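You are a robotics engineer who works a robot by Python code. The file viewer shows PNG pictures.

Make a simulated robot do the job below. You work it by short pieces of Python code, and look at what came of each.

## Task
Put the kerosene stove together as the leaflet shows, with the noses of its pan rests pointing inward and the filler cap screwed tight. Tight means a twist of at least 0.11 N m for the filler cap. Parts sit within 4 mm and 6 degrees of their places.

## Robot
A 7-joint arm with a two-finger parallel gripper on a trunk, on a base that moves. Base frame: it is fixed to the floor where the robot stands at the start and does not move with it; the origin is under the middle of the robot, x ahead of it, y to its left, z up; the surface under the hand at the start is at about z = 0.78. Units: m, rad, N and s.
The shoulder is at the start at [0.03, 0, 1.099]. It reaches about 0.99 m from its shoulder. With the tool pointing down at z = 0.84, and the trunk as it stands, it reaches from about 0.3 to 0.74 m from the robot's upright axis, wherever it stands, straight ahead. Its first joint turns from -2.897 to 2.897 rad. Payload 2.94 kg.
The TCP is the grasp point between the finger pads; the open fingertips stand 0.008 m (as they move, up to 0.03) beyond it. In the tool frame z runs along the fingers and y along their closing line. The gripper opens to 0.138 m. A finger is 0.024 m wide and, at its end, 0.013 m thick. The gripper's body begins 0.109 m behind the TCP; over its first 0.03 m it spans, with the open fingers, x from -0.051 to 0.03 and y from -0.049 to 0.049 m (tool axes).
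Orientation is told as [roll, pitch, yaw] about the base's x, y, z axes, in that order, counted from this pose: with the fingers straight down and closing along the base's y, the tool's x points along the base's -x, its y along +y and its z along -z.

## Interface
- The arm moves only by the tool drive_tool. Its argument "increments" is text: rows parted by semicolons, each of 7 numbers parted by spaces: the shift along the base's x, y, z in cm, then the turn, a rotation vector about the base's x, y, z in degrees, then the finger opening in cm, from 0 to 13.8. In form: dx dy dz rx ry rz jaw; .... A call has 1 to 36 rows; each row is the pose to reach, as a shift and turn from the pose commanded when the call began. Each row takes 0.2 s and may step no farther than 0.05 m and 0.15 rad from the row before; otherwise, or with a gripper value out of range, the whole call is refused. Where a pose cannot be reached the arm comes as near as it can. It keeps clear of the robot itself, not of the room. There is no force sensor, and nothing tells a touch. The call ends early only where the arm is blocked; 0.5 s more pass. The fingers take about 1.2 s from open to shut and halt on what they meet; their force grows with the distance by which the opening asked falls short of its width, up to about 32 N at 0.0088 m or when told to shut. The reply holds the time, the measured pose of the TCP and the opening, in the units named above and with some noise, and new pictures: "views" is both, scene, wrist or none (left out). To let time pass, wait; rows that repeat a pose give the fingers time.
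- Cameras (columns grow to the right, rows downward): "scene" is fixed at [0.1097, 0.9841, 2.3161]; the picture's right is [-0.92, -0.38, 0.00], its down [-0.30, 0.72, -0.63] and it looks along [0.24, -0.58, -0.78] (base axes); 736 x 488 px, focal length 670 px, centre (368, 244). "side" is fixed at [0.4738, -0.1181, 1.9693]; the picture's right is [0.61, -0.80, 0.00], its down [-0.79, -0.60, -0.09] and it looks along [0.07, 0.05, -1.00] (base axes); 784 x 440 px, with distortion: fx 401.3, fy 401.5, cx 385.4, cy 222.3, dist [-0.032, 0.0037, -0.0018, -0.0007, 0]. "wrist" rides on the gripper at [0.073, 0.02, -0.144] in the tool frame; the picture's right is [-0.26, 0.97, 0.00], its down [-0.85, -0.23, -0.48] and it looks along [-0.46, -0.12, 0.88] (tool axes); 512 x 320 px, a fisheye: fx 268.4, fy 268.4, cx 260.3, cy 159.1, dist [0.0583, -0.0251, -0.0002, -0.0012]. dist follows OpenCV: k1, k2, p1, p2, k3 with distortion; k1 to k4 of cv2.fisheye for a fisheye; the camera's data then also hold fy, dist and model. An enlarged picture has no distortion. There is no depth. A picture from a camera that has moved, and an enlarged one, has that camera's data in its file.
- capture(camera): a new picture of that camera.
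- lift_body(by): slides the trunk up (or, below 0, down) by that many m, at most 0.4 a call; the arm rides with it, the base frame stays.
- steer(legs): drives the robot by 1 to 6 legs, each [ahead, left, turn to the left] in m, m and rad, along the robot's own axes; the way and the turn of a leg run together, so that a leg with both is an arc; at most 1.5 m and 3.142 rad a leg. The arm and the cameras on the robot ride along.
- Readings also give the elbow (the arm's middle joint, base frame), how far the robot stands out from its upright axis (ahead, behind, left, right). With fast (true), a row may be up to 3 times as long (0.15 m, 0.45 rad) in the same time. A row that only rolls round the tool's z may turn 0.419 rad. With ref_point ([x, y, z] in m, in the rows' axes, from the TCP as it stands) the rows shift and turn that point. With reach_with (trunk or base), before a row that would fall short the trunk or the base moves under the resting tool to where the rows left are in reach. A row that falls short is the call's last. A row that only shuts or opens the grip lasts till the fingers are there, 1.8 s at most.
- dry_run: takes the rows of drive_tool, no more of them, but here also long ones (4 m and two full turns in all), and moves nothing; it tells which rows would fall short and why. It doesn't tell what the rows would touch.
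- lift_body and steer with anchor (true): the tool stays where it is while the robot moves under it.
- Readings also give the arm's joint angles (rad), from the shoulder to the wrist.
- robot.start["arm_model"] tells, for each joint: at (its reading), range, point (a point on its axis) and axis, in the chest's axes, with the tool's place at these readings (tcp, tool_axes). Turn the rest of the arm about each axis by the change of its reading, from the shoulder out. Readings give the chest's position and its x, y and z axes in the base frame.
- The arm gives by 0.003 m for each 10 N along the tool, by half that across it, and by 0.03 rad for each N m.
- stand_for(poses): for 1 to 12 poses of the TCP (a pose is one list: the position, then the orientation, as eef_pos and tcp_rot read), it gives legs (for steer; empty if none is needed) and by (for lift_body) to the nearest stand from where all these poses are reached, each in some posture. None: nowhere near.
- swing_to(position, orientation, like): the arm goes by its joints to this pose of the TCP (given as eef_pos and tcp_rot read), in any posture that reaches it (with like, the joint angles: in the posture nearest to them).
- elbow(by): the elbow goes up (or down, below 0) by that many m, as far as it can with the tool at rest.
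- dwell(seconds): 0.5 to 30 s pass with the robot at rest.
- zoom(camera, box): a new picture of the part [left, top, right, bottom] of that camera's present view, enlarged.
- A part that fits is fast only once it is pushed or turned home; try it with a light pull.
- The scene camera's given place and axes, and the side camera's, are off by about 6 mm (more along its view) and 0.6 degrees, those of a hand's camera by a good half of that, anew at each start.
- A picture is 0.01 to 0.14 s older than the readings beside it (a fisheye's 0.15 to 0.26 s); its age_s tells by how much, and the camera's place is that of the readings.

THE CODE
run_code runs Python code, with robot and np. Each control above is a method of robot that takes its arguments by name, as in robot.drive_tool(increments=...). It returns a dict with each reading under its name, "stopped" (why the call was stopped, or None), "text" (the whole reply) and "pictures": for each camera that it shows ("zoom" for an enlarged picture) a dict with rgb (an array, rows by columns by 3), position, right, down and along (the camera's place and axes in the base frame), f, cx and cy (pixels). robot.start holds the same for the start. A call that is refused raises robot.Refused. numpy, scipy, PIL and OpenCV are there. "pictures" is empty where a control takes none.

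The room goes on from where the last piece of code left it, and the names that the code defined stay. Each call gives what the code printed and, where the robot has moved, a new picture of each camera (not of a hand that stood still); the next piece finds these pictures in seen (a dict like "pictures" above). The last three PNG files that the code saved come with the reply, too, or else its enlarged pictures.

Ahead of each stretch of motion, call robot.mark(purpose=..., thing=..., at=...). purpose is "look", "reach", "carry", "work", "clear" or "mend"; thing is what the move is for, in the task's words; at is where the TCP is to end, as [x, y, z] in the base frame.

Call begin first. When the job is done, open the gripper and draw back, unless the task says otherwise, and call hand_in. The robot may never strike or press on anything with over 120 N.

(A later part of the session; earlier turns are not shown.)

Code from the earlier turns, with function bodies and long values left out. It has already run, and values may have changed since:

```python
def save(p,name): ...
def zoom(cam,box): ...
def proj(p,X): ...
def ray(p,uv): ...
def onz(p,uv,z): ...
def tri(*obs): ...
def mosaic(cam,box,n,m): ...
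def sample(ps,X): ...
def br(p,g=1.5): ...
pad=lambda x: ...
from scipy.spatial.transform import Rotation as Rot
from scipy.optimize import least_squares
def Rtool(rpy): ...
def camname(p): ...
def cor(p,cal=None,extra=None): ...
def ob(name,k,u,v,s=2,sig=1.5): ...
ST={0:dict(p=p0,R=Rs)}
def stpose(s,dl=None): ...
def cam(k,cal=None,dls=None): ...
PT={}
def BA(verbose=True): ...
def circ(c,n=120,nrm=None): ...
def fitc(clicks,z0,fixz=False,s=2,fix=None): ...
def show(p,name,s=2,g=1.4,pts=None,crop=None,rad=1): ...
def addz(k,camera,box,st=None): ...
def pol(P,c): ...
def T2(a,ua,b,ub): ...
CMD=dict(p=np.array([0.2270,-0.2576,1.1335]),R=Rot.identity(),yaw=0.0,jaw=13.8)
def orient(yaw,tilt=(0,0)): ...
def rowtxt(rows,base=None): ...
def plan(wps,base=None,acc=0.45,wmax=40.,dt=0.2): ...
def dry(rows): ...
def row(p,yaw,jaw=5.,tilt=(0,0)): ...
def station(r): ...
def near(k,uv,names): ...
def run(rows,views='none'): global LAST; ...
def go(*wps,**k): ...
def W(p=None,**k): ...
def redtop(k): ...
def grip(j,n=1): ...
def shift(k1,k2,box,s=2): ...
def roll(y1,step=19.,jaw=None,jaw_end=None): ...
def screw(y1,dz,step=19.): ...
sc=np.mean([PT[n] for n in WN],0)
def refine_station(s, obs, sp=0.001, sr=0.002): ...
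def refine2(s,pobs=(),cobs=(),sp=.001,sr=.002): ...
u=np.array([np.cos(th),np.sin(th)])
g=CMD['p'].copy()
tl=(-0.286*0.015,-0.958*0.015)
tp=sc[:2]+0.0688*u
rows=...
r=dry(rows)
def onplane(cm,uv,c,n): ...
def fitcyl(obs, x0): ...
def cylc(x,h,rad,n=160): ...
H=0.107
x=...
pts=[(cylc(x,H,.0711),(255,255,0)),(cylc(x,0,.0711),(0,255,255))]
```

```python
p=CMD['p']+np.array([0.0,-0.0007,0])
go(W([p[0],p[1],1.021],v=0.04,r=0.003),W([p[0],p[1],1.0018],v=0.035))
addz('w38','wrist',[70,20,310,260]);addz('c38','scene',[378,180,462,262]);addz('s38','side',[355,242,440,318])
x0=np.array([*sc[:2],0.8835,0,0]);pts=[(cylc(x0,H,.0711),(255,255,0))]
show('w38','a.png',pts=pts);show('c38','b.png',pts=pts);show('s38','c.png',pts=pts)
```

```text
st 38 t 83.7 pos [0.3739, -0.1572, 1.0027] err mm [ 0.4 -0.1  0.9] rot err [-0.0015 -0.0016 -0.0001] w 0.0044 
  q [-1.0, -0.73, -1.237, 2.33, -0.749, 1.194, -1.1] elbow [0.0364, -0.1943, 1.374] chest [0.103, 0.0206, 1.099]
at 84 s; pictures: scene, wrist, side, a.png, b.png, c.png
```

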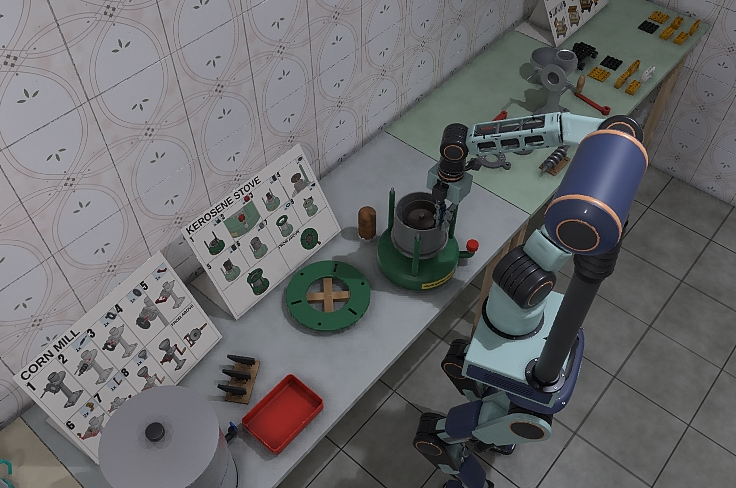

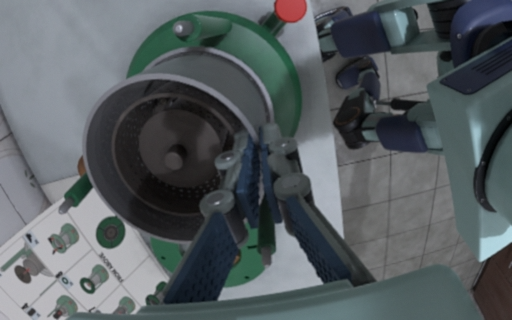

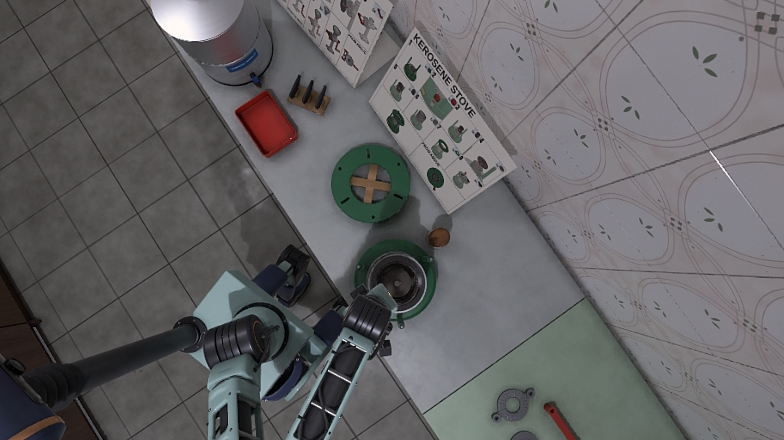

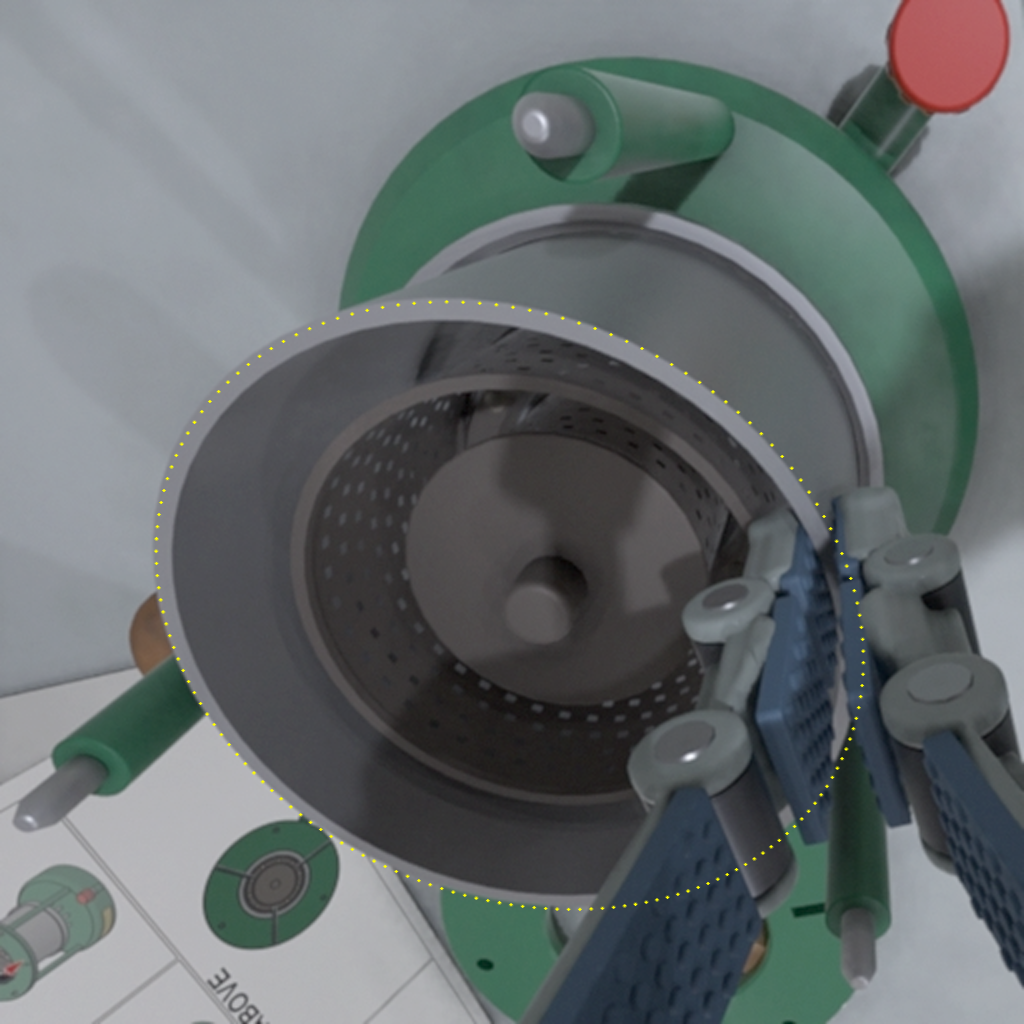

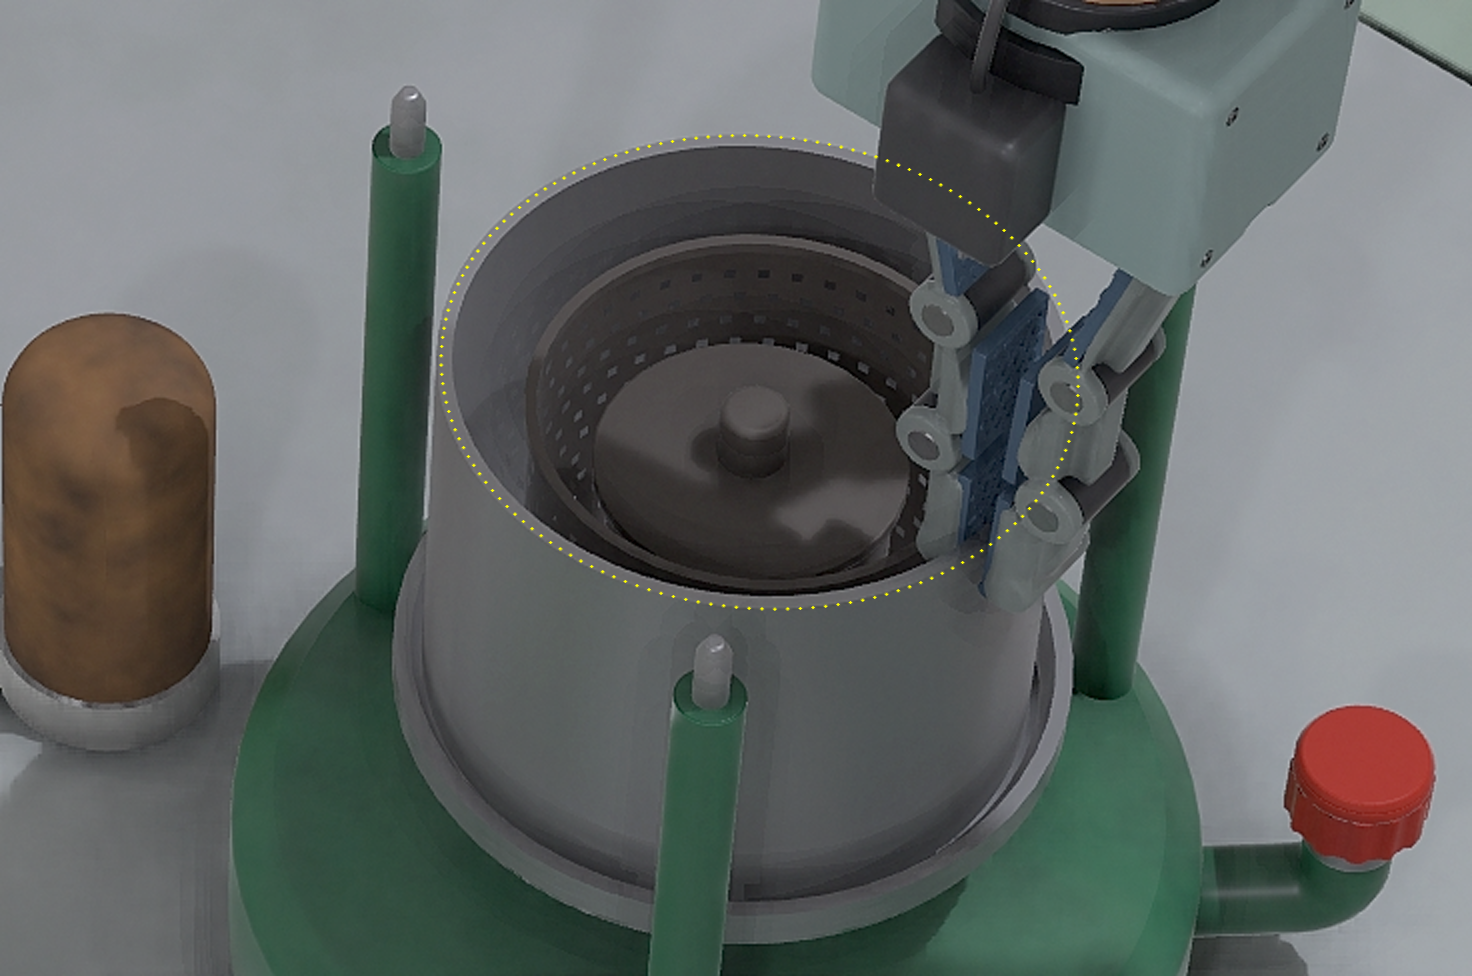

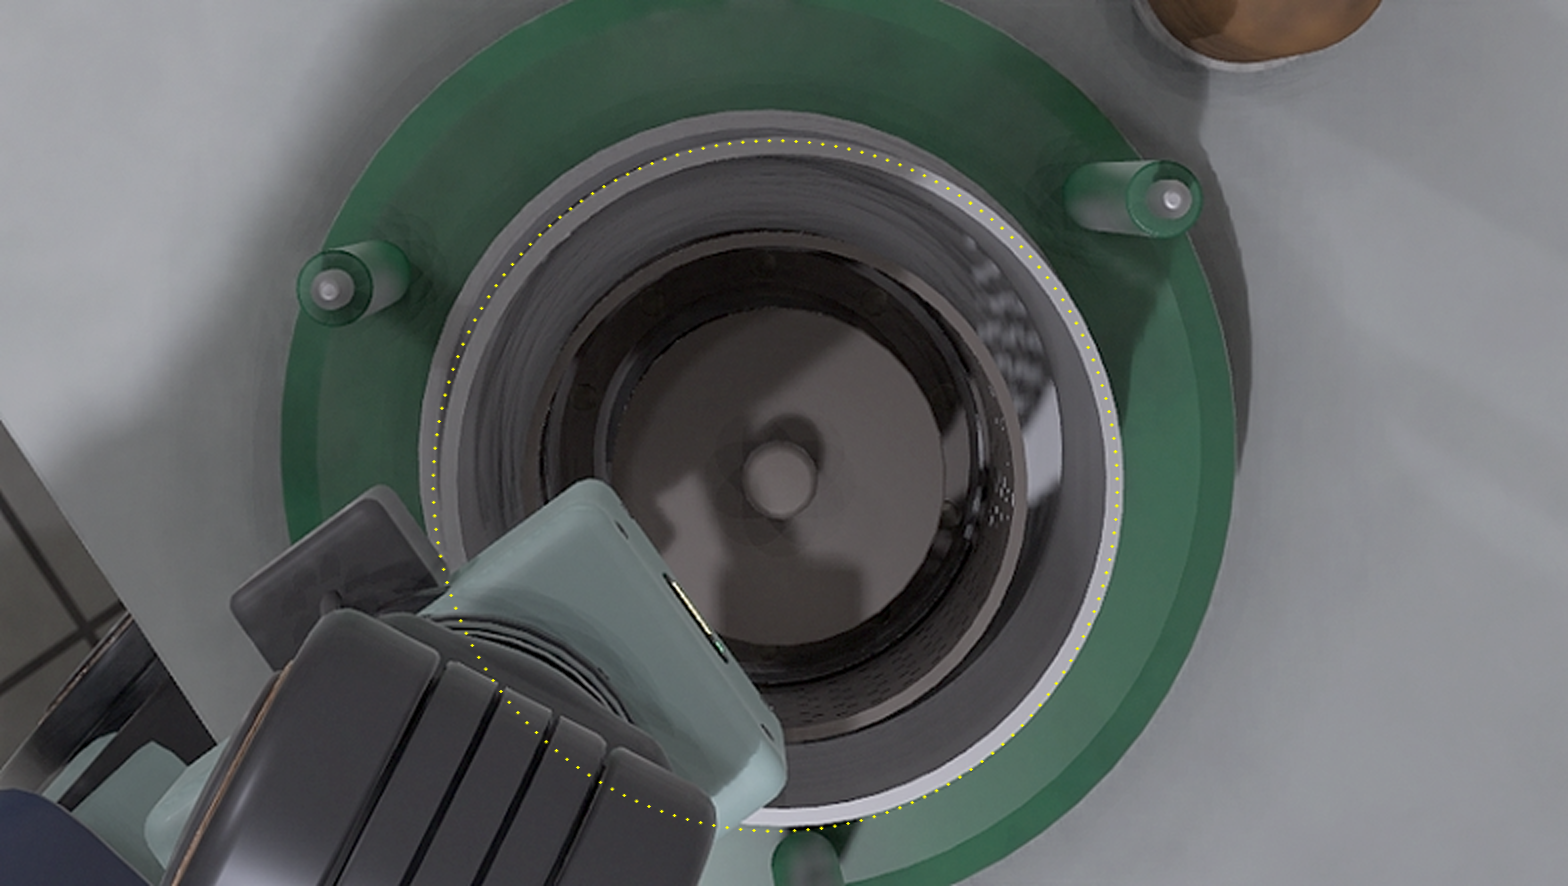

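```python
robot.mark(purpose='clear',thing='drum',at=[0.374,-0.157,1.06])
HN=['hA','hB','hC'];SN=['s1','s2','s3'];PN=['pinA','pinB','pinC']
rc=np.mean([PT[n] for n in HN],0); print(rc,[pol(PT[n],rc) for n in HN+SN]); pc=np.mean([PT[n] for n in PN],0); print(pc,[pol(PT[n],pc) for n in PN])
th=np.radians(161.8); u2=np.array([np.cos(th),np.sin(th)]); gp=rc[:2]+0.0872*u2
p=CMD['p'].copy(); p[2]-=0.0005
rows=[(p,CMD['yaw'],0.0,CMD['tilt']),(p,CMD['yaw'],1.3,CMD['tilt'])]
b=dict(CMD);b['jaw']=1.3;b['p']=p
main=plan([W([p[0],p[1],1.04],r=0.005,v=0.12),W([p[0]+0.003,p[1]+0.003,1.078],r=0.03),W([0.43,-0.05,1.078],jaw=7.4,tilt=(0,0),r=0.04),W([gp[0],gp[1],1.03],yaw=71.8,r=0.08),W([gp[0],gp[1],0.853])],base=b)
print(len(main)); r=dry(rows+main)
if 'every row' in r['text']:
    run(rows)
    robot.mark(purpose='reach',thing='top ring',at=[float(gp[0]),float(gp[1]),0.821])
    run(main)
    addz('w40','wrist',[90,30,350,290]);addz('c40','scene',[280,252,390,340]);addz('s40','side',[355,242,440,318])
    allp=[(np.array([PT[n] for n in HN+SN]),(255,0,255))]
    show('w40','a.png',pts=allp);show('c40','b.png',pts=allp);show('s40','c.png',pts=pts)
```

```text
[0.6182 0.0507 0.8077] [(np.float64(0.1002), np.float64(-18.13)), (np.float64(0.1002), np.float64(-138.06)), (np.float64(0.1003), np.float64(101.87)), (np.float64(0.0897), np.float64(-78.3)), (np.float64(0.0896), np.float64(162.01)), (np.float64(0.0896), np.float64(41.74))]
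[ 0.4396 -0.1762  1.0117] [(np.float64(0.1001), np.float64(-16.58)), (np.float64(0.1), np.float64(-136.45)), (np.float64(0.1003), np.float64(103.56))]
15
every row is in reach
st 39 t 84.4 pos [0.3728, -0.1561, 1.0031] err mm [-0.7  1.   1.8] rot err [-0.0021 -0.0036  0.0019] w 0.0127 
  q [-0.991, -0.731, -1.229, 2.337, -0.75, 1.19, -1.096] elbow [0.0332, -0.1915, 1.3768] chest [0.1028, 0.0207, 1.0989]
st 40 t 88.0 pos [0.5358, 0.0795, 0.8536] err mm [0.5 1.5 0.6] rot err [0.     0.     0.0049] w 0.0733 
  q [-2.468, -0.747, -2.128, 2.112, -0.915, 0.815, -0.337] elbow [0.3545, -0.1172, 1.3501] chest [0.1041, 0.0199, 1.0981]
at 88 s; pictures: scene, wrist, side, a.png, b.png, c.png
```

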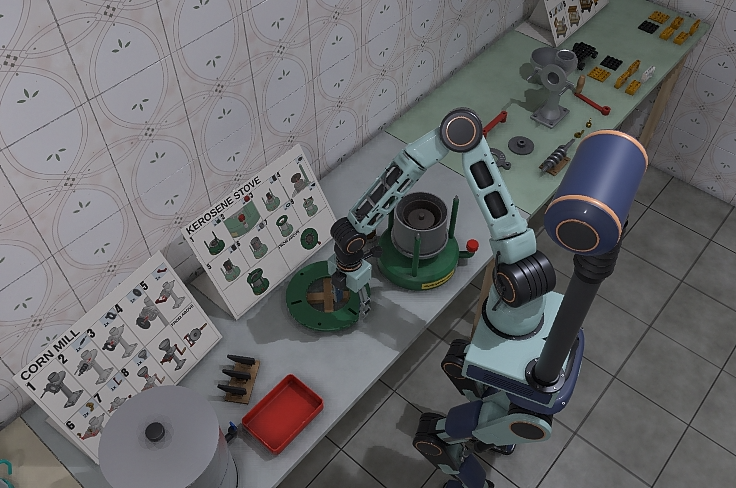

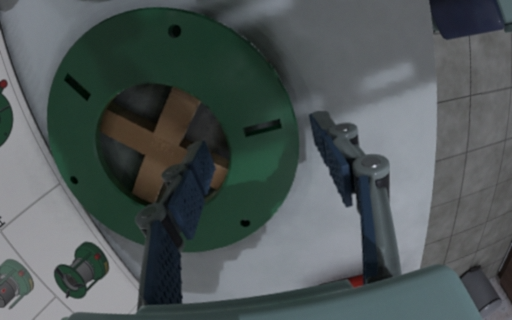

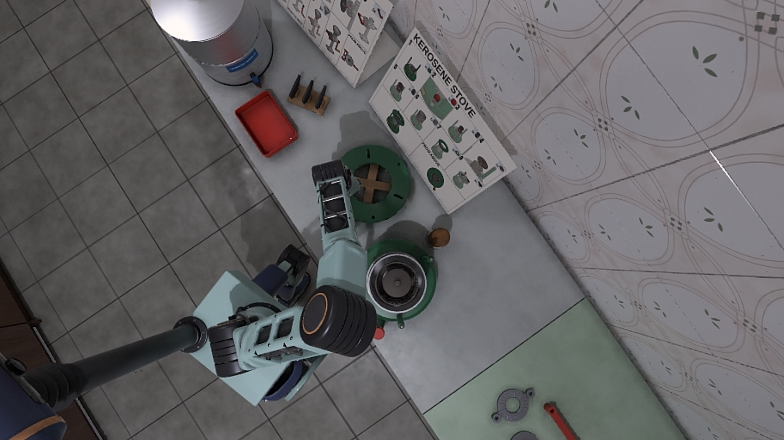

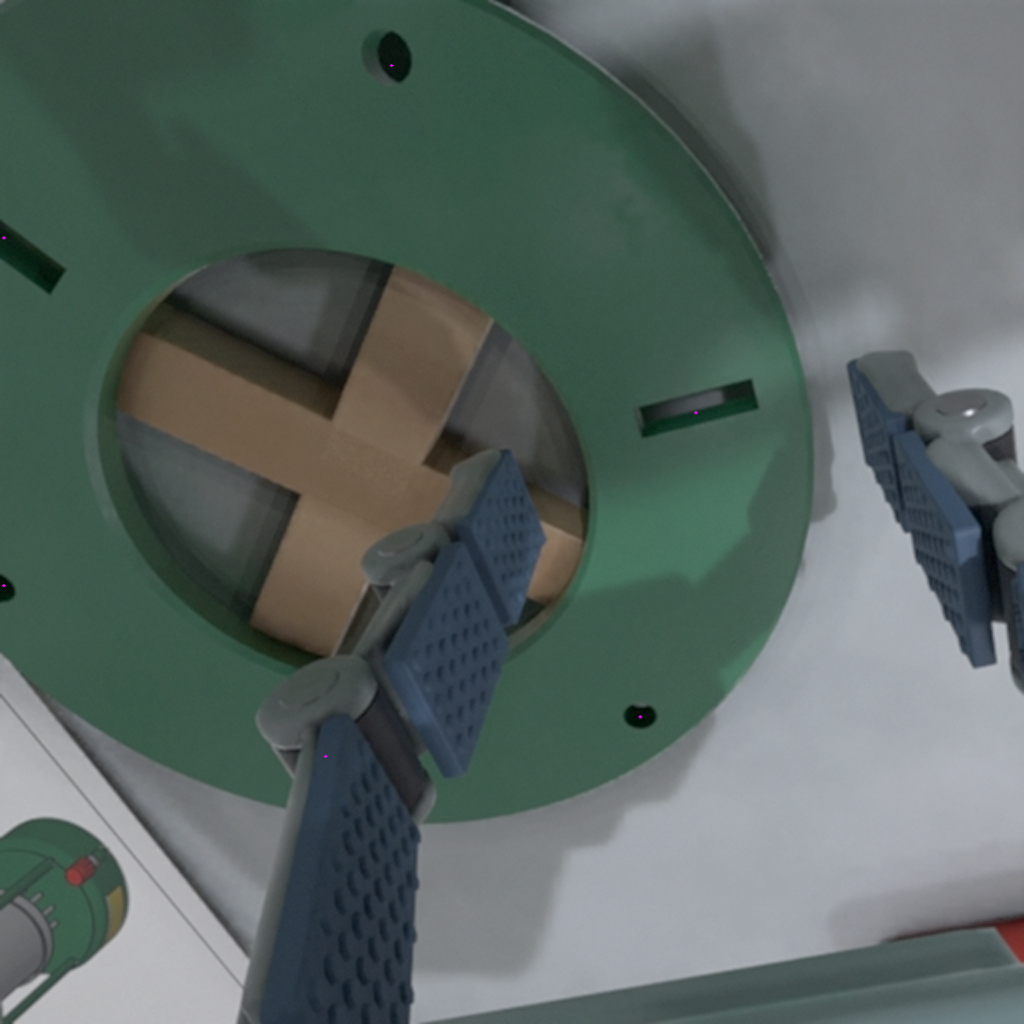

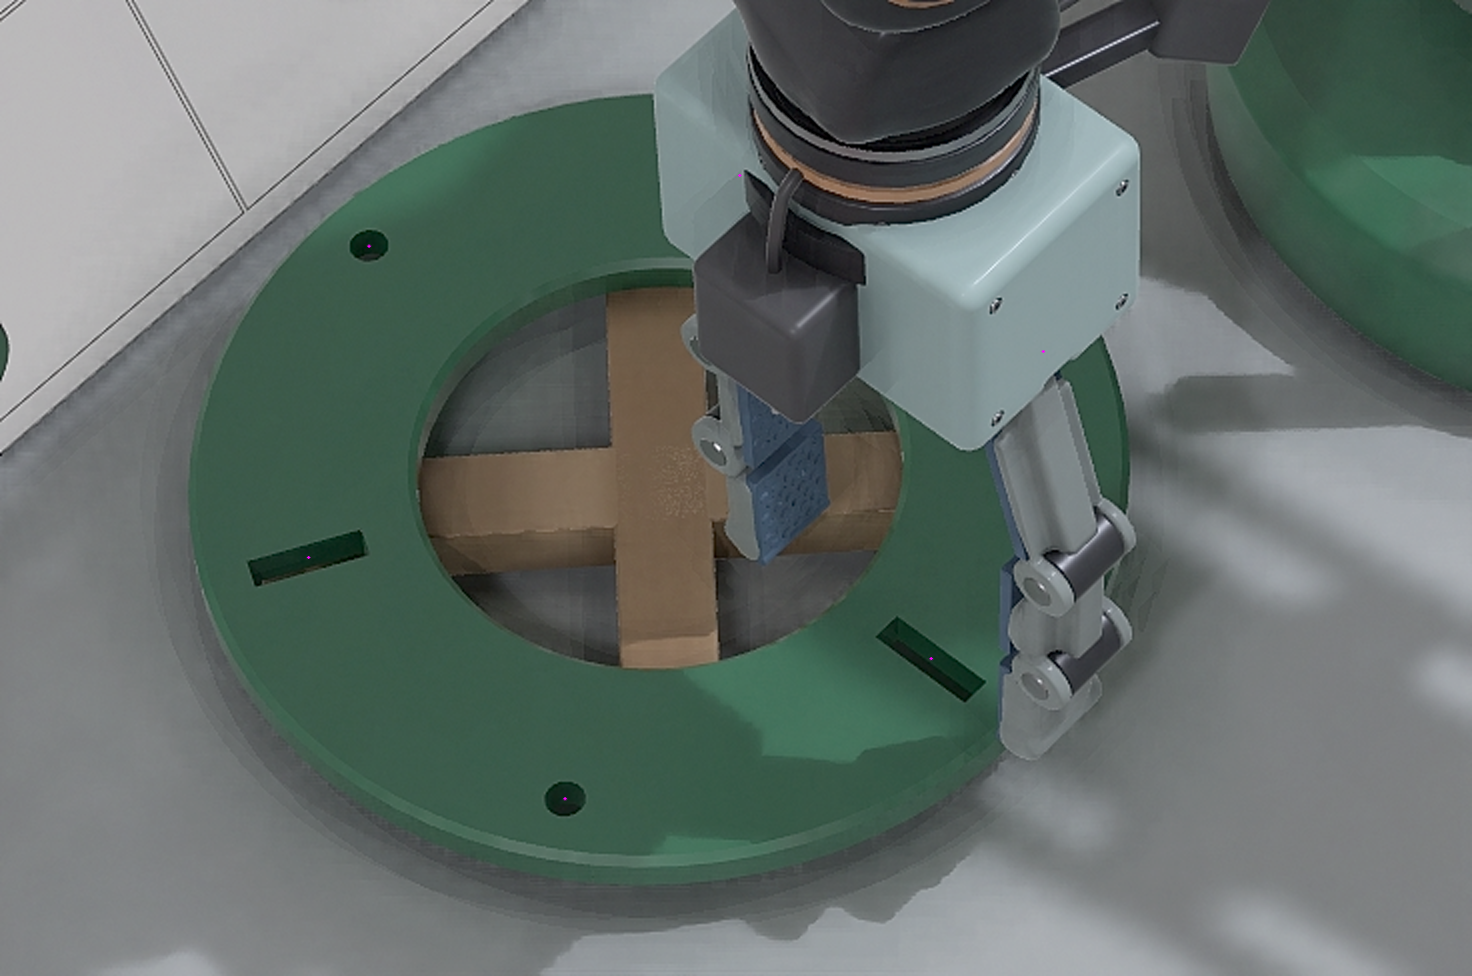

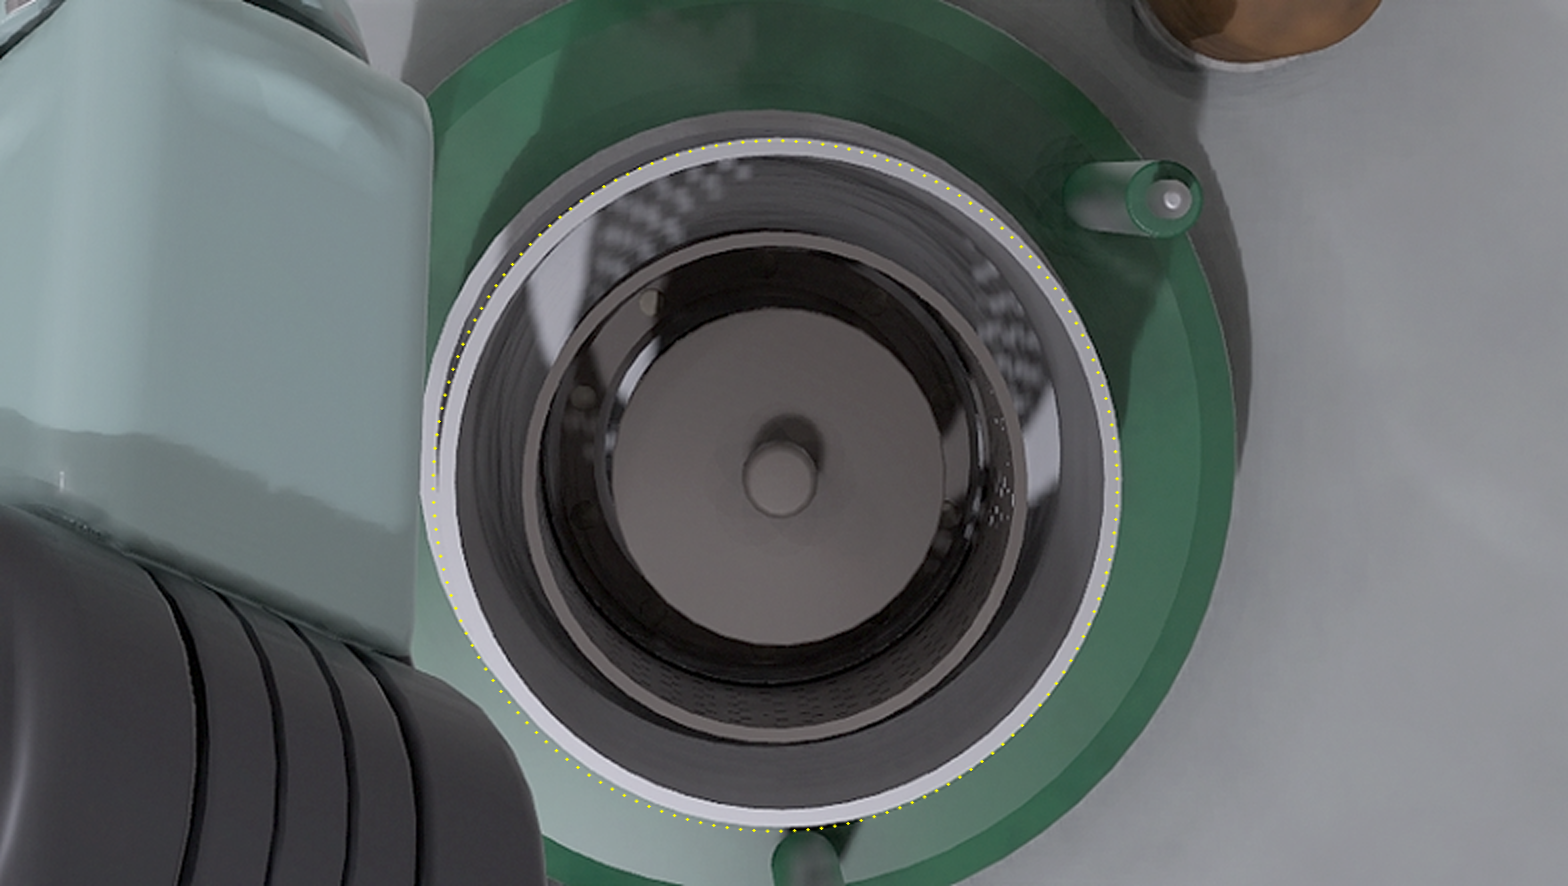

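```python
refine2(40,[(PT['hB'],'w40',(387,57),1.5),(PT['hC'],'w40',(640,716),1.5),(PT['s2'],'w40',(697,408),2)])
P,R=stpose(40); print(P,gp, np.degrees(np.arctan2(R[1,1],R[0,1])))
g=CMD['p'].copy(); g[:2]+=(gp-P[:2])*0.9; g[2]=0.8207
rows=plan([W([g[0],g[1],0.843],r=0.005,v=0.08),W(g,v=0.08)]); rows+=[(g,CMD['yaw'],0.0,(0,0))]
r=run(rows)
addz('w41','wrist',[20,10,320,310]);addz('c41','scene',[280,252,390,340])
show('w41','a.png',pts=allp);show('c41','b.png',pts=allp)
```

```text
station 40 [ 0.0003  0.     -0.0004  0.0007  0.0013 -0.001 ] res [ 0.6  0.3 -0.2 -0.4 -0.8  0.3]
[0.5365 0.0808 0.8526] [0.5353 0.078 ] 162.05248288756593
st 41 t 89.9 pos [0.5351, 0.0763, 0.8214] err mm [0.8 0.8 0.7] rot err [-0.0013  0.0025  0.0039] w 0.0565 
  q [-2.482, -0.831, -2.159, 2.122, -1.038, 0.794, -0.25] elbow [0.3695, -0.1276, 1.3268] chest [0.104, 0.02, 1.0977]
at 90 s; pictures: scene, wrist, side, a.png, b.png
```

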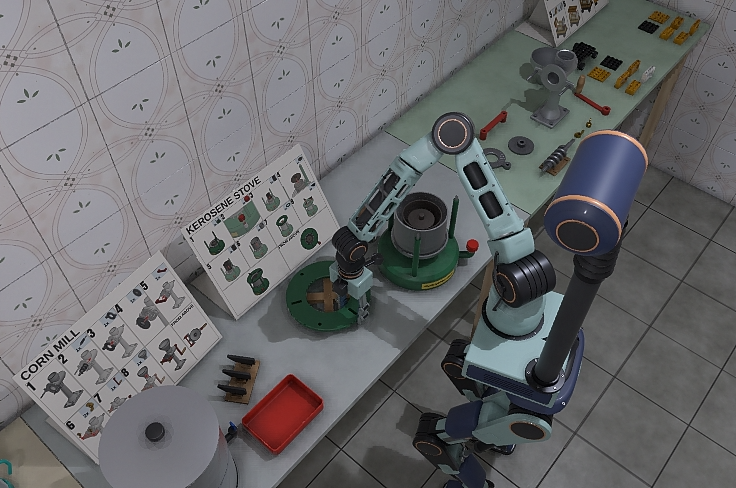

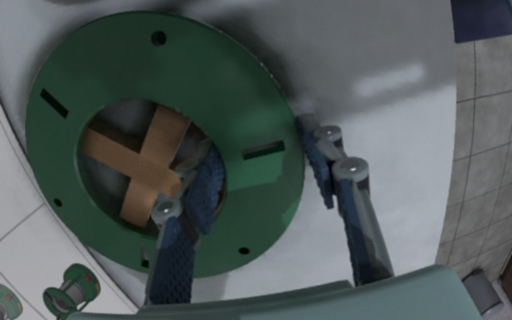

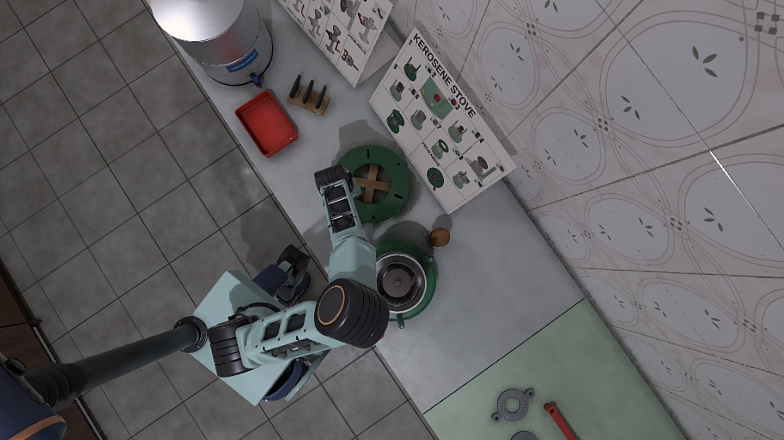

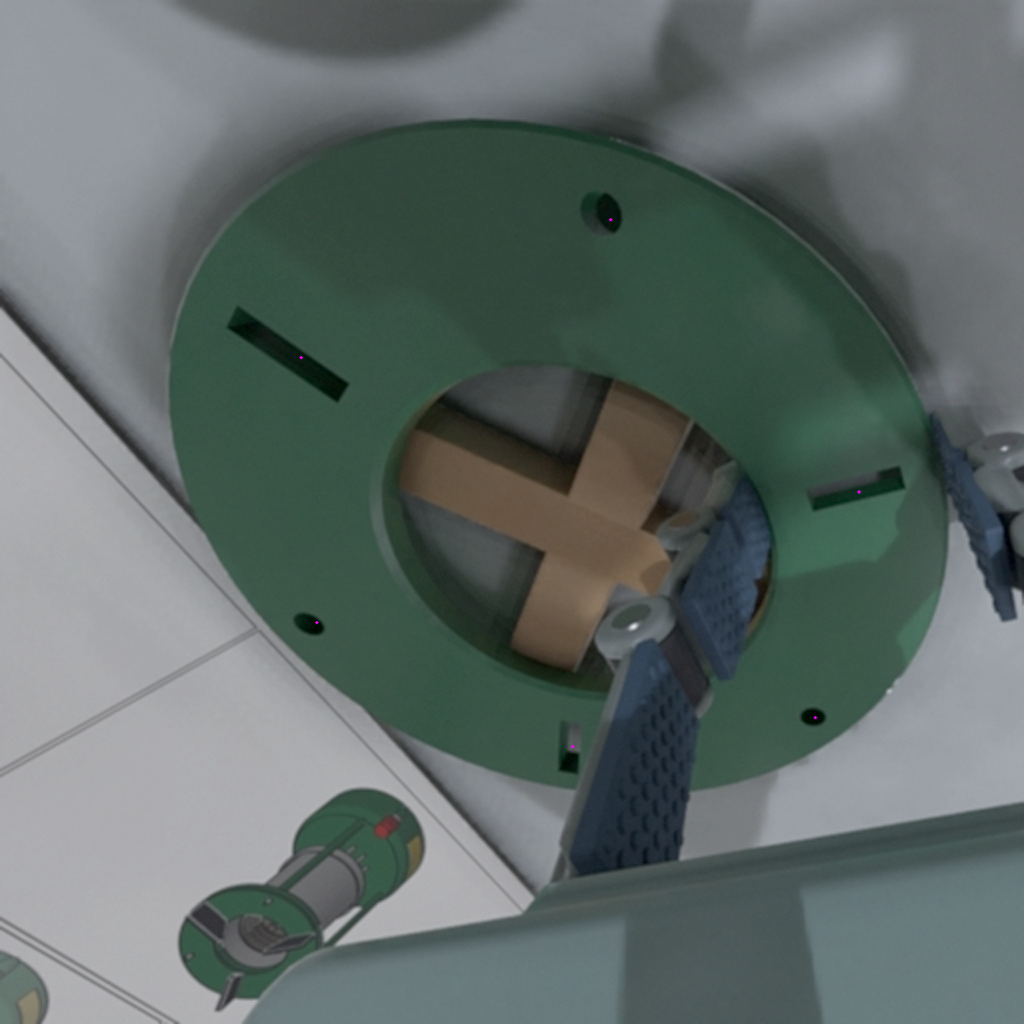

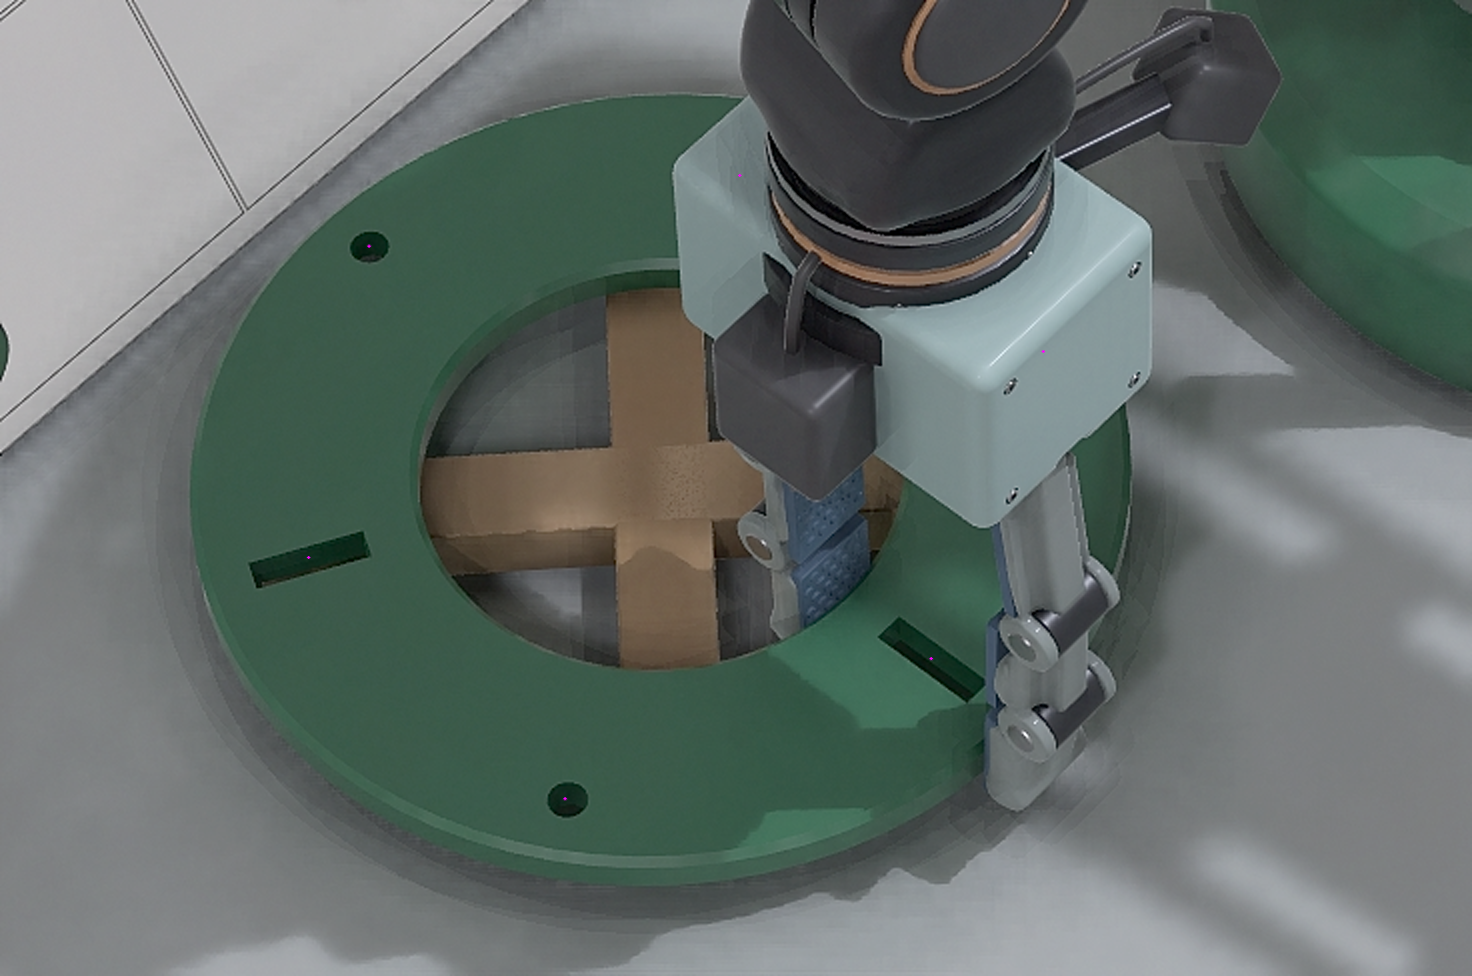

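```python
robot.mark(purpose='carry',thing='top ring',at=[0.356,-0.151,1.018])
addz('w41b','wrist',[20,10,320,310])
g=CMD['p'].copy()
go(W([g[0],g[1],0.875],v=0.1))
addz('w42','wrist',[20,10,320,310]);addz('c42','scene',[275,240,385,328])
show('w41b','a.png',g=1.8);show('w42','b.png',g=1.8);show('c42','c.png')
```

```text
st 42 t 91.1 pos [0.5349, 0.0748, 0.8752] err mm [ 0.6 -0.7  0.2] rot err [0.0009 0.0123 0.0008] w 0.0565 
  q [-2.382, -0.757, -2.016, 2.101, -0.901, 0.902, -0.353] elbow [0.3414, -0.1318, 1.3483] chest [0.1043, 0.02, 1.0977]
at 91 s; pictures: scene, wrist, side, a.png, b.png, c.png
```

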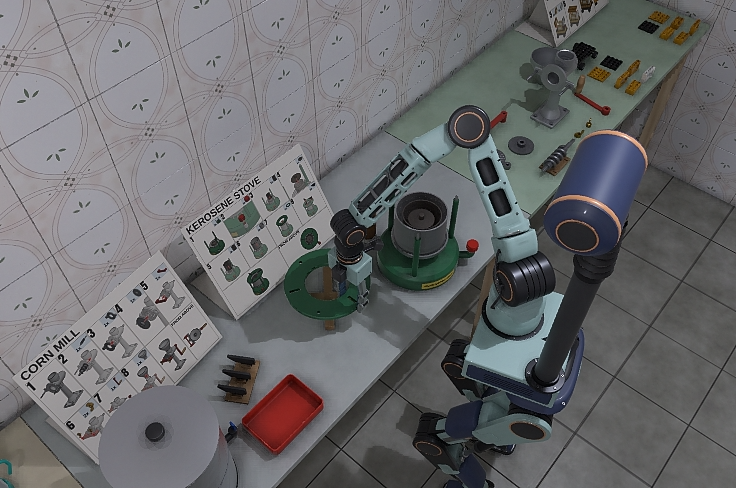

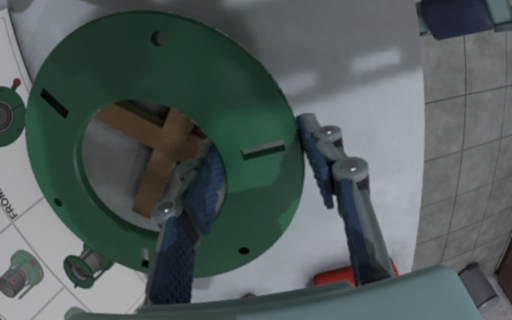

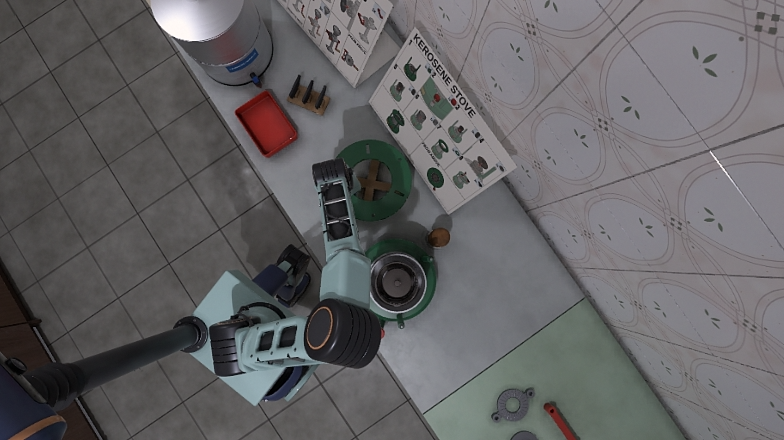

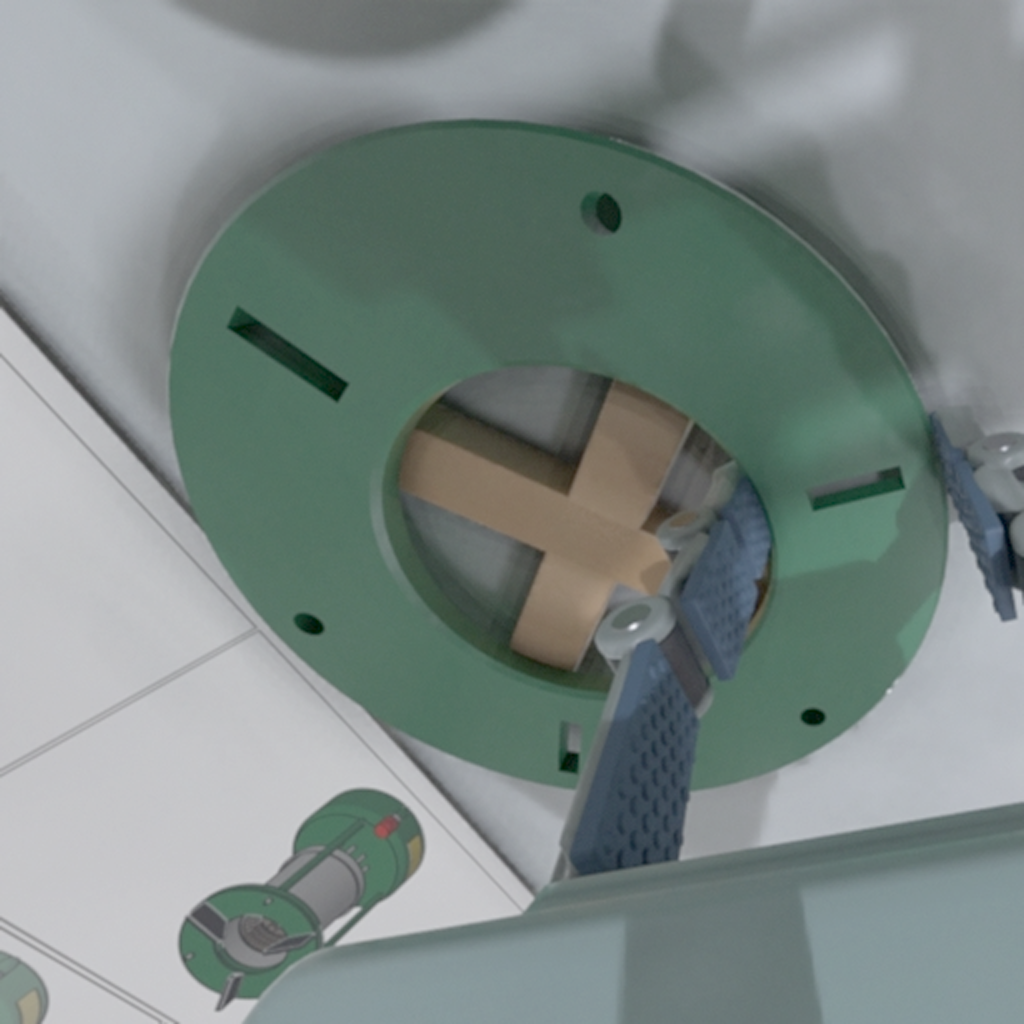

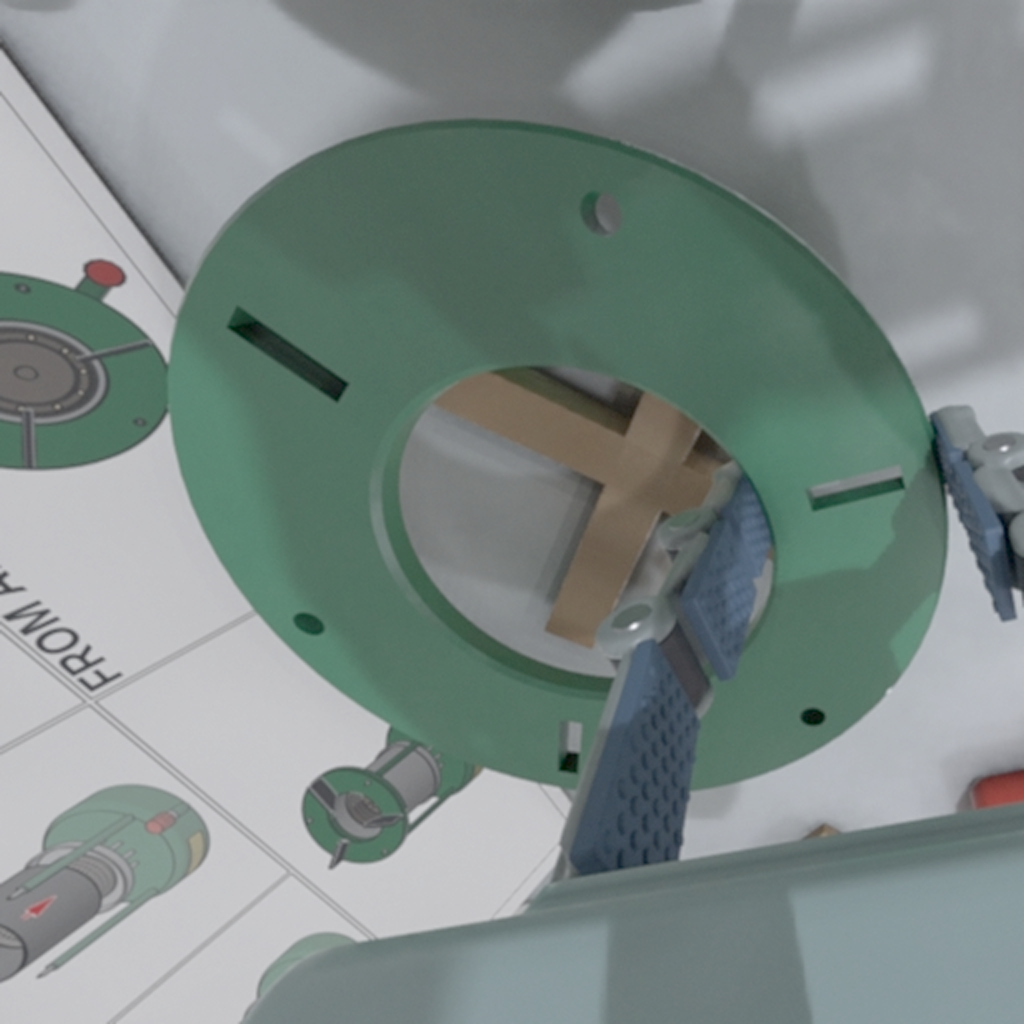

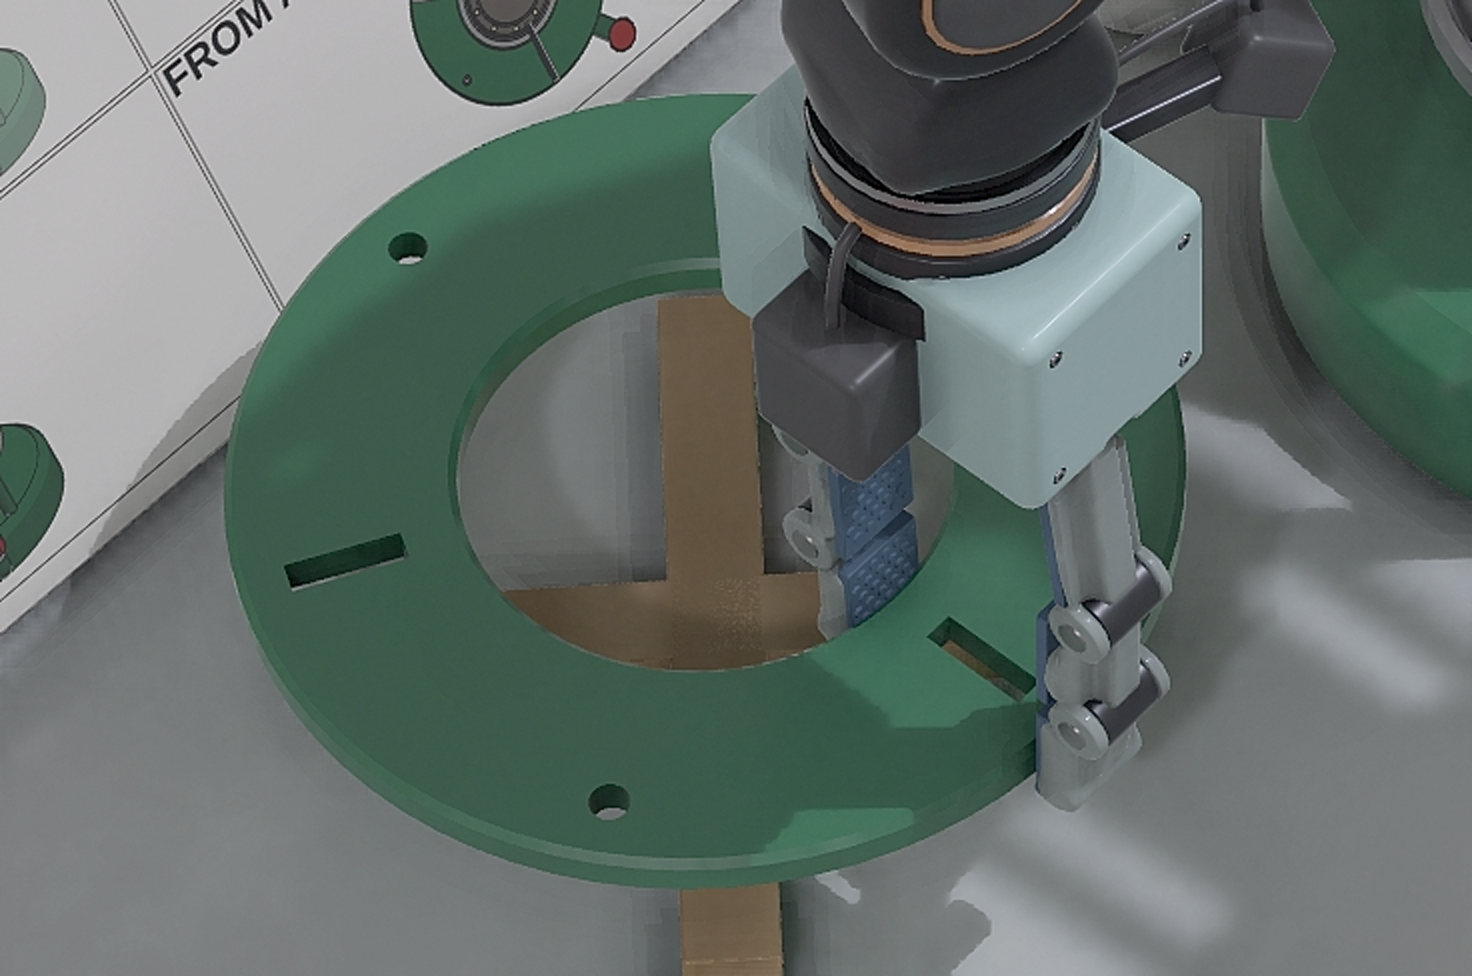

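```python
S=np.array([onz(cam('c40'),np.array(a)/2,0.8077) for a in [(248,562),(362,531),(369,555),(253,586)]]); print([pol(a,rc) for a in S],np.linalg.norm(S[0]-S[1]),np.linalg.norm(S[2]-S[3]),np.linalg.norm(S[1]-S[2]),np.linalg.norm(S[0]-S[3]))
def pp(r,a): return np.array([r*np.cos(np.radians(a)),r*np.sin(np.radians(a)),0])
RM={'hA':pp(.1001,0),'hC':pp(.1001,120),'hB':pp(.1001,240),'s3':pp(.0896,60),'s2':pp(.0896,180),'s1':pp(.0896,300)}
def fitpose(model,obs,x0,prior=None):
    def f(x):
        Rm=Rot.from_rotvec([x[3],x[4],0])*Rot.from_euler('z',x[5]); r=[]
        for n,k,uv,sg in obs: r.append((proj(cam(k),x[:3]+Rm.apply(model[n]))*2-np.array(uv))/sg)
        if prior: r.append(prior(x))
        return np.concatenate(r)
    o=least_squares(f,np.array(x0,float),x_scale=[1e-3]*3+[1e-2]*3); print(o.x,'yaw',np.degrees(o.x[5]),'res',np.round(o.fun,1)); return o.x
wobs=[('hB',(601,213),1.5),('hA',(309,624),1.5),('hC',(813,717),1.5),('s1',(289,355),3),('s2',(856,488),2)]
xr=fitpose(RM,[(n,'w42',uv,s) for n,uv,s in wobs]+[('hA','c42',(407,248),1.5),('hC','c42',(609,802),1.5),('s3','c42',(346,561),1.5)],[*rc[:2],0.86,0,0,np.radians(-18.1)])
def ringR(x): return Rot.from_rotvec([x[3],x[4],0])*Rot.from_euler('z',x[5])
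pinyaw=np.radians(np.mean([-16.58,-136.45+120,103.56-120])); print(np.degrees(pinyaw))
def corrected(x,target,tyaw):
    # commanded pose that brings the held part from pose x to (target, level, tyaw)
    P,R=stpose(max(ST)); dR=Rot.from_euler('z',tyaw)*ringR(x).inv()
    Pn=np.array(target)+dR.apply(P-x[:3]); Rn=dR*CMD['R']
    v=Rn.apply([0,0,1]); ax=np.cross([0,0,1],v); ax=ax/max(np.linalg.norm(ax),1e-12)*np.arccos(np.clip(v[2],-1,1))
    yaw=(Rot.from_rotvec(-ax)*Rn).as_rotvec(degrees=True)[2]; yaw+=360*np.round((CMD['yaw']+np.degrees((tyaw-x[5]+np.pi)%(2*np.pi)-np.pi)-yaw)/360)
    return CMD['p']+Pn-P,yaw,(ax[0],ax[1])
tp,ty,tt=corrected(xr,[pc[0],pc[1],1.031],pinyaw); print(tp,ty,tt)
rows=plan([W([g[0]-0.01,g[1],1.085],r=0.07,tilt=tt),W([tp[0],tp[1],1.085],r=0.03,yaw=ty),W(tp,v=0.08)],acc=0.35)
r=dry(rows)
if 'every row' in r['text'] and abs(ty-73.4)<2:
    run(rows)
    addz('w43','wrist',[20,10,320,310]);addz('c43','scene',[370,165,475,255]);addz('s43','side',[345,232,450,335])
    pts=[(np.array([PT[n] for n in PN]),(255,0,255))]
    show('w43','a.png',pts=pts,g=1.8);show('c43','b.png',pts=pts);show('s43','c.png',pts=pts)
```

```text
[(np.float64(0.104), np.float64(39.81)), (np.float64(0.0752), np.float64(39.23)), (np.float64(0.0756), np.float64(44.86)), (np.float64(0.1047), np.float64(43.78))] 0.028780405375047474 0.02917191674386047 0.007405339509723641 0.007249212130036716
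[ 0.6193  0.048   0.8601 -0.0033  0.0048 -0.312 ] yaw -17.87384150040183 res [-0.1  4.2  2.3  0.3 -0.9 -2.1  1.2  1.7 -1.7  0.5  1.2 -2.   1.7 -1.3  1.6 -0.9]
-16.489999999999995
[ 0.3539 -0.1508  1.0455] 73.18384150040184 (np.float64(0.003459186462306846), np.float64(-0.004691238654230454))
every row is in reach
st 43 t 94.5 pos [0.3545, -0.15, 1.0469] err mm [0.6 0.8 1.4] rot err [0.0027 0.0008 0.0027] w 0.0565 
  q [-1.045, -0.972, -1.045, 2.29, -0.794, 1.506, -0.944] elbow [0.0155, -0.2464, 1.3145] chest [0.1023, 0.0191, 1.0984]
at 95 s; pictures: scene, wrist, side, a.png, b.png, c.png
```

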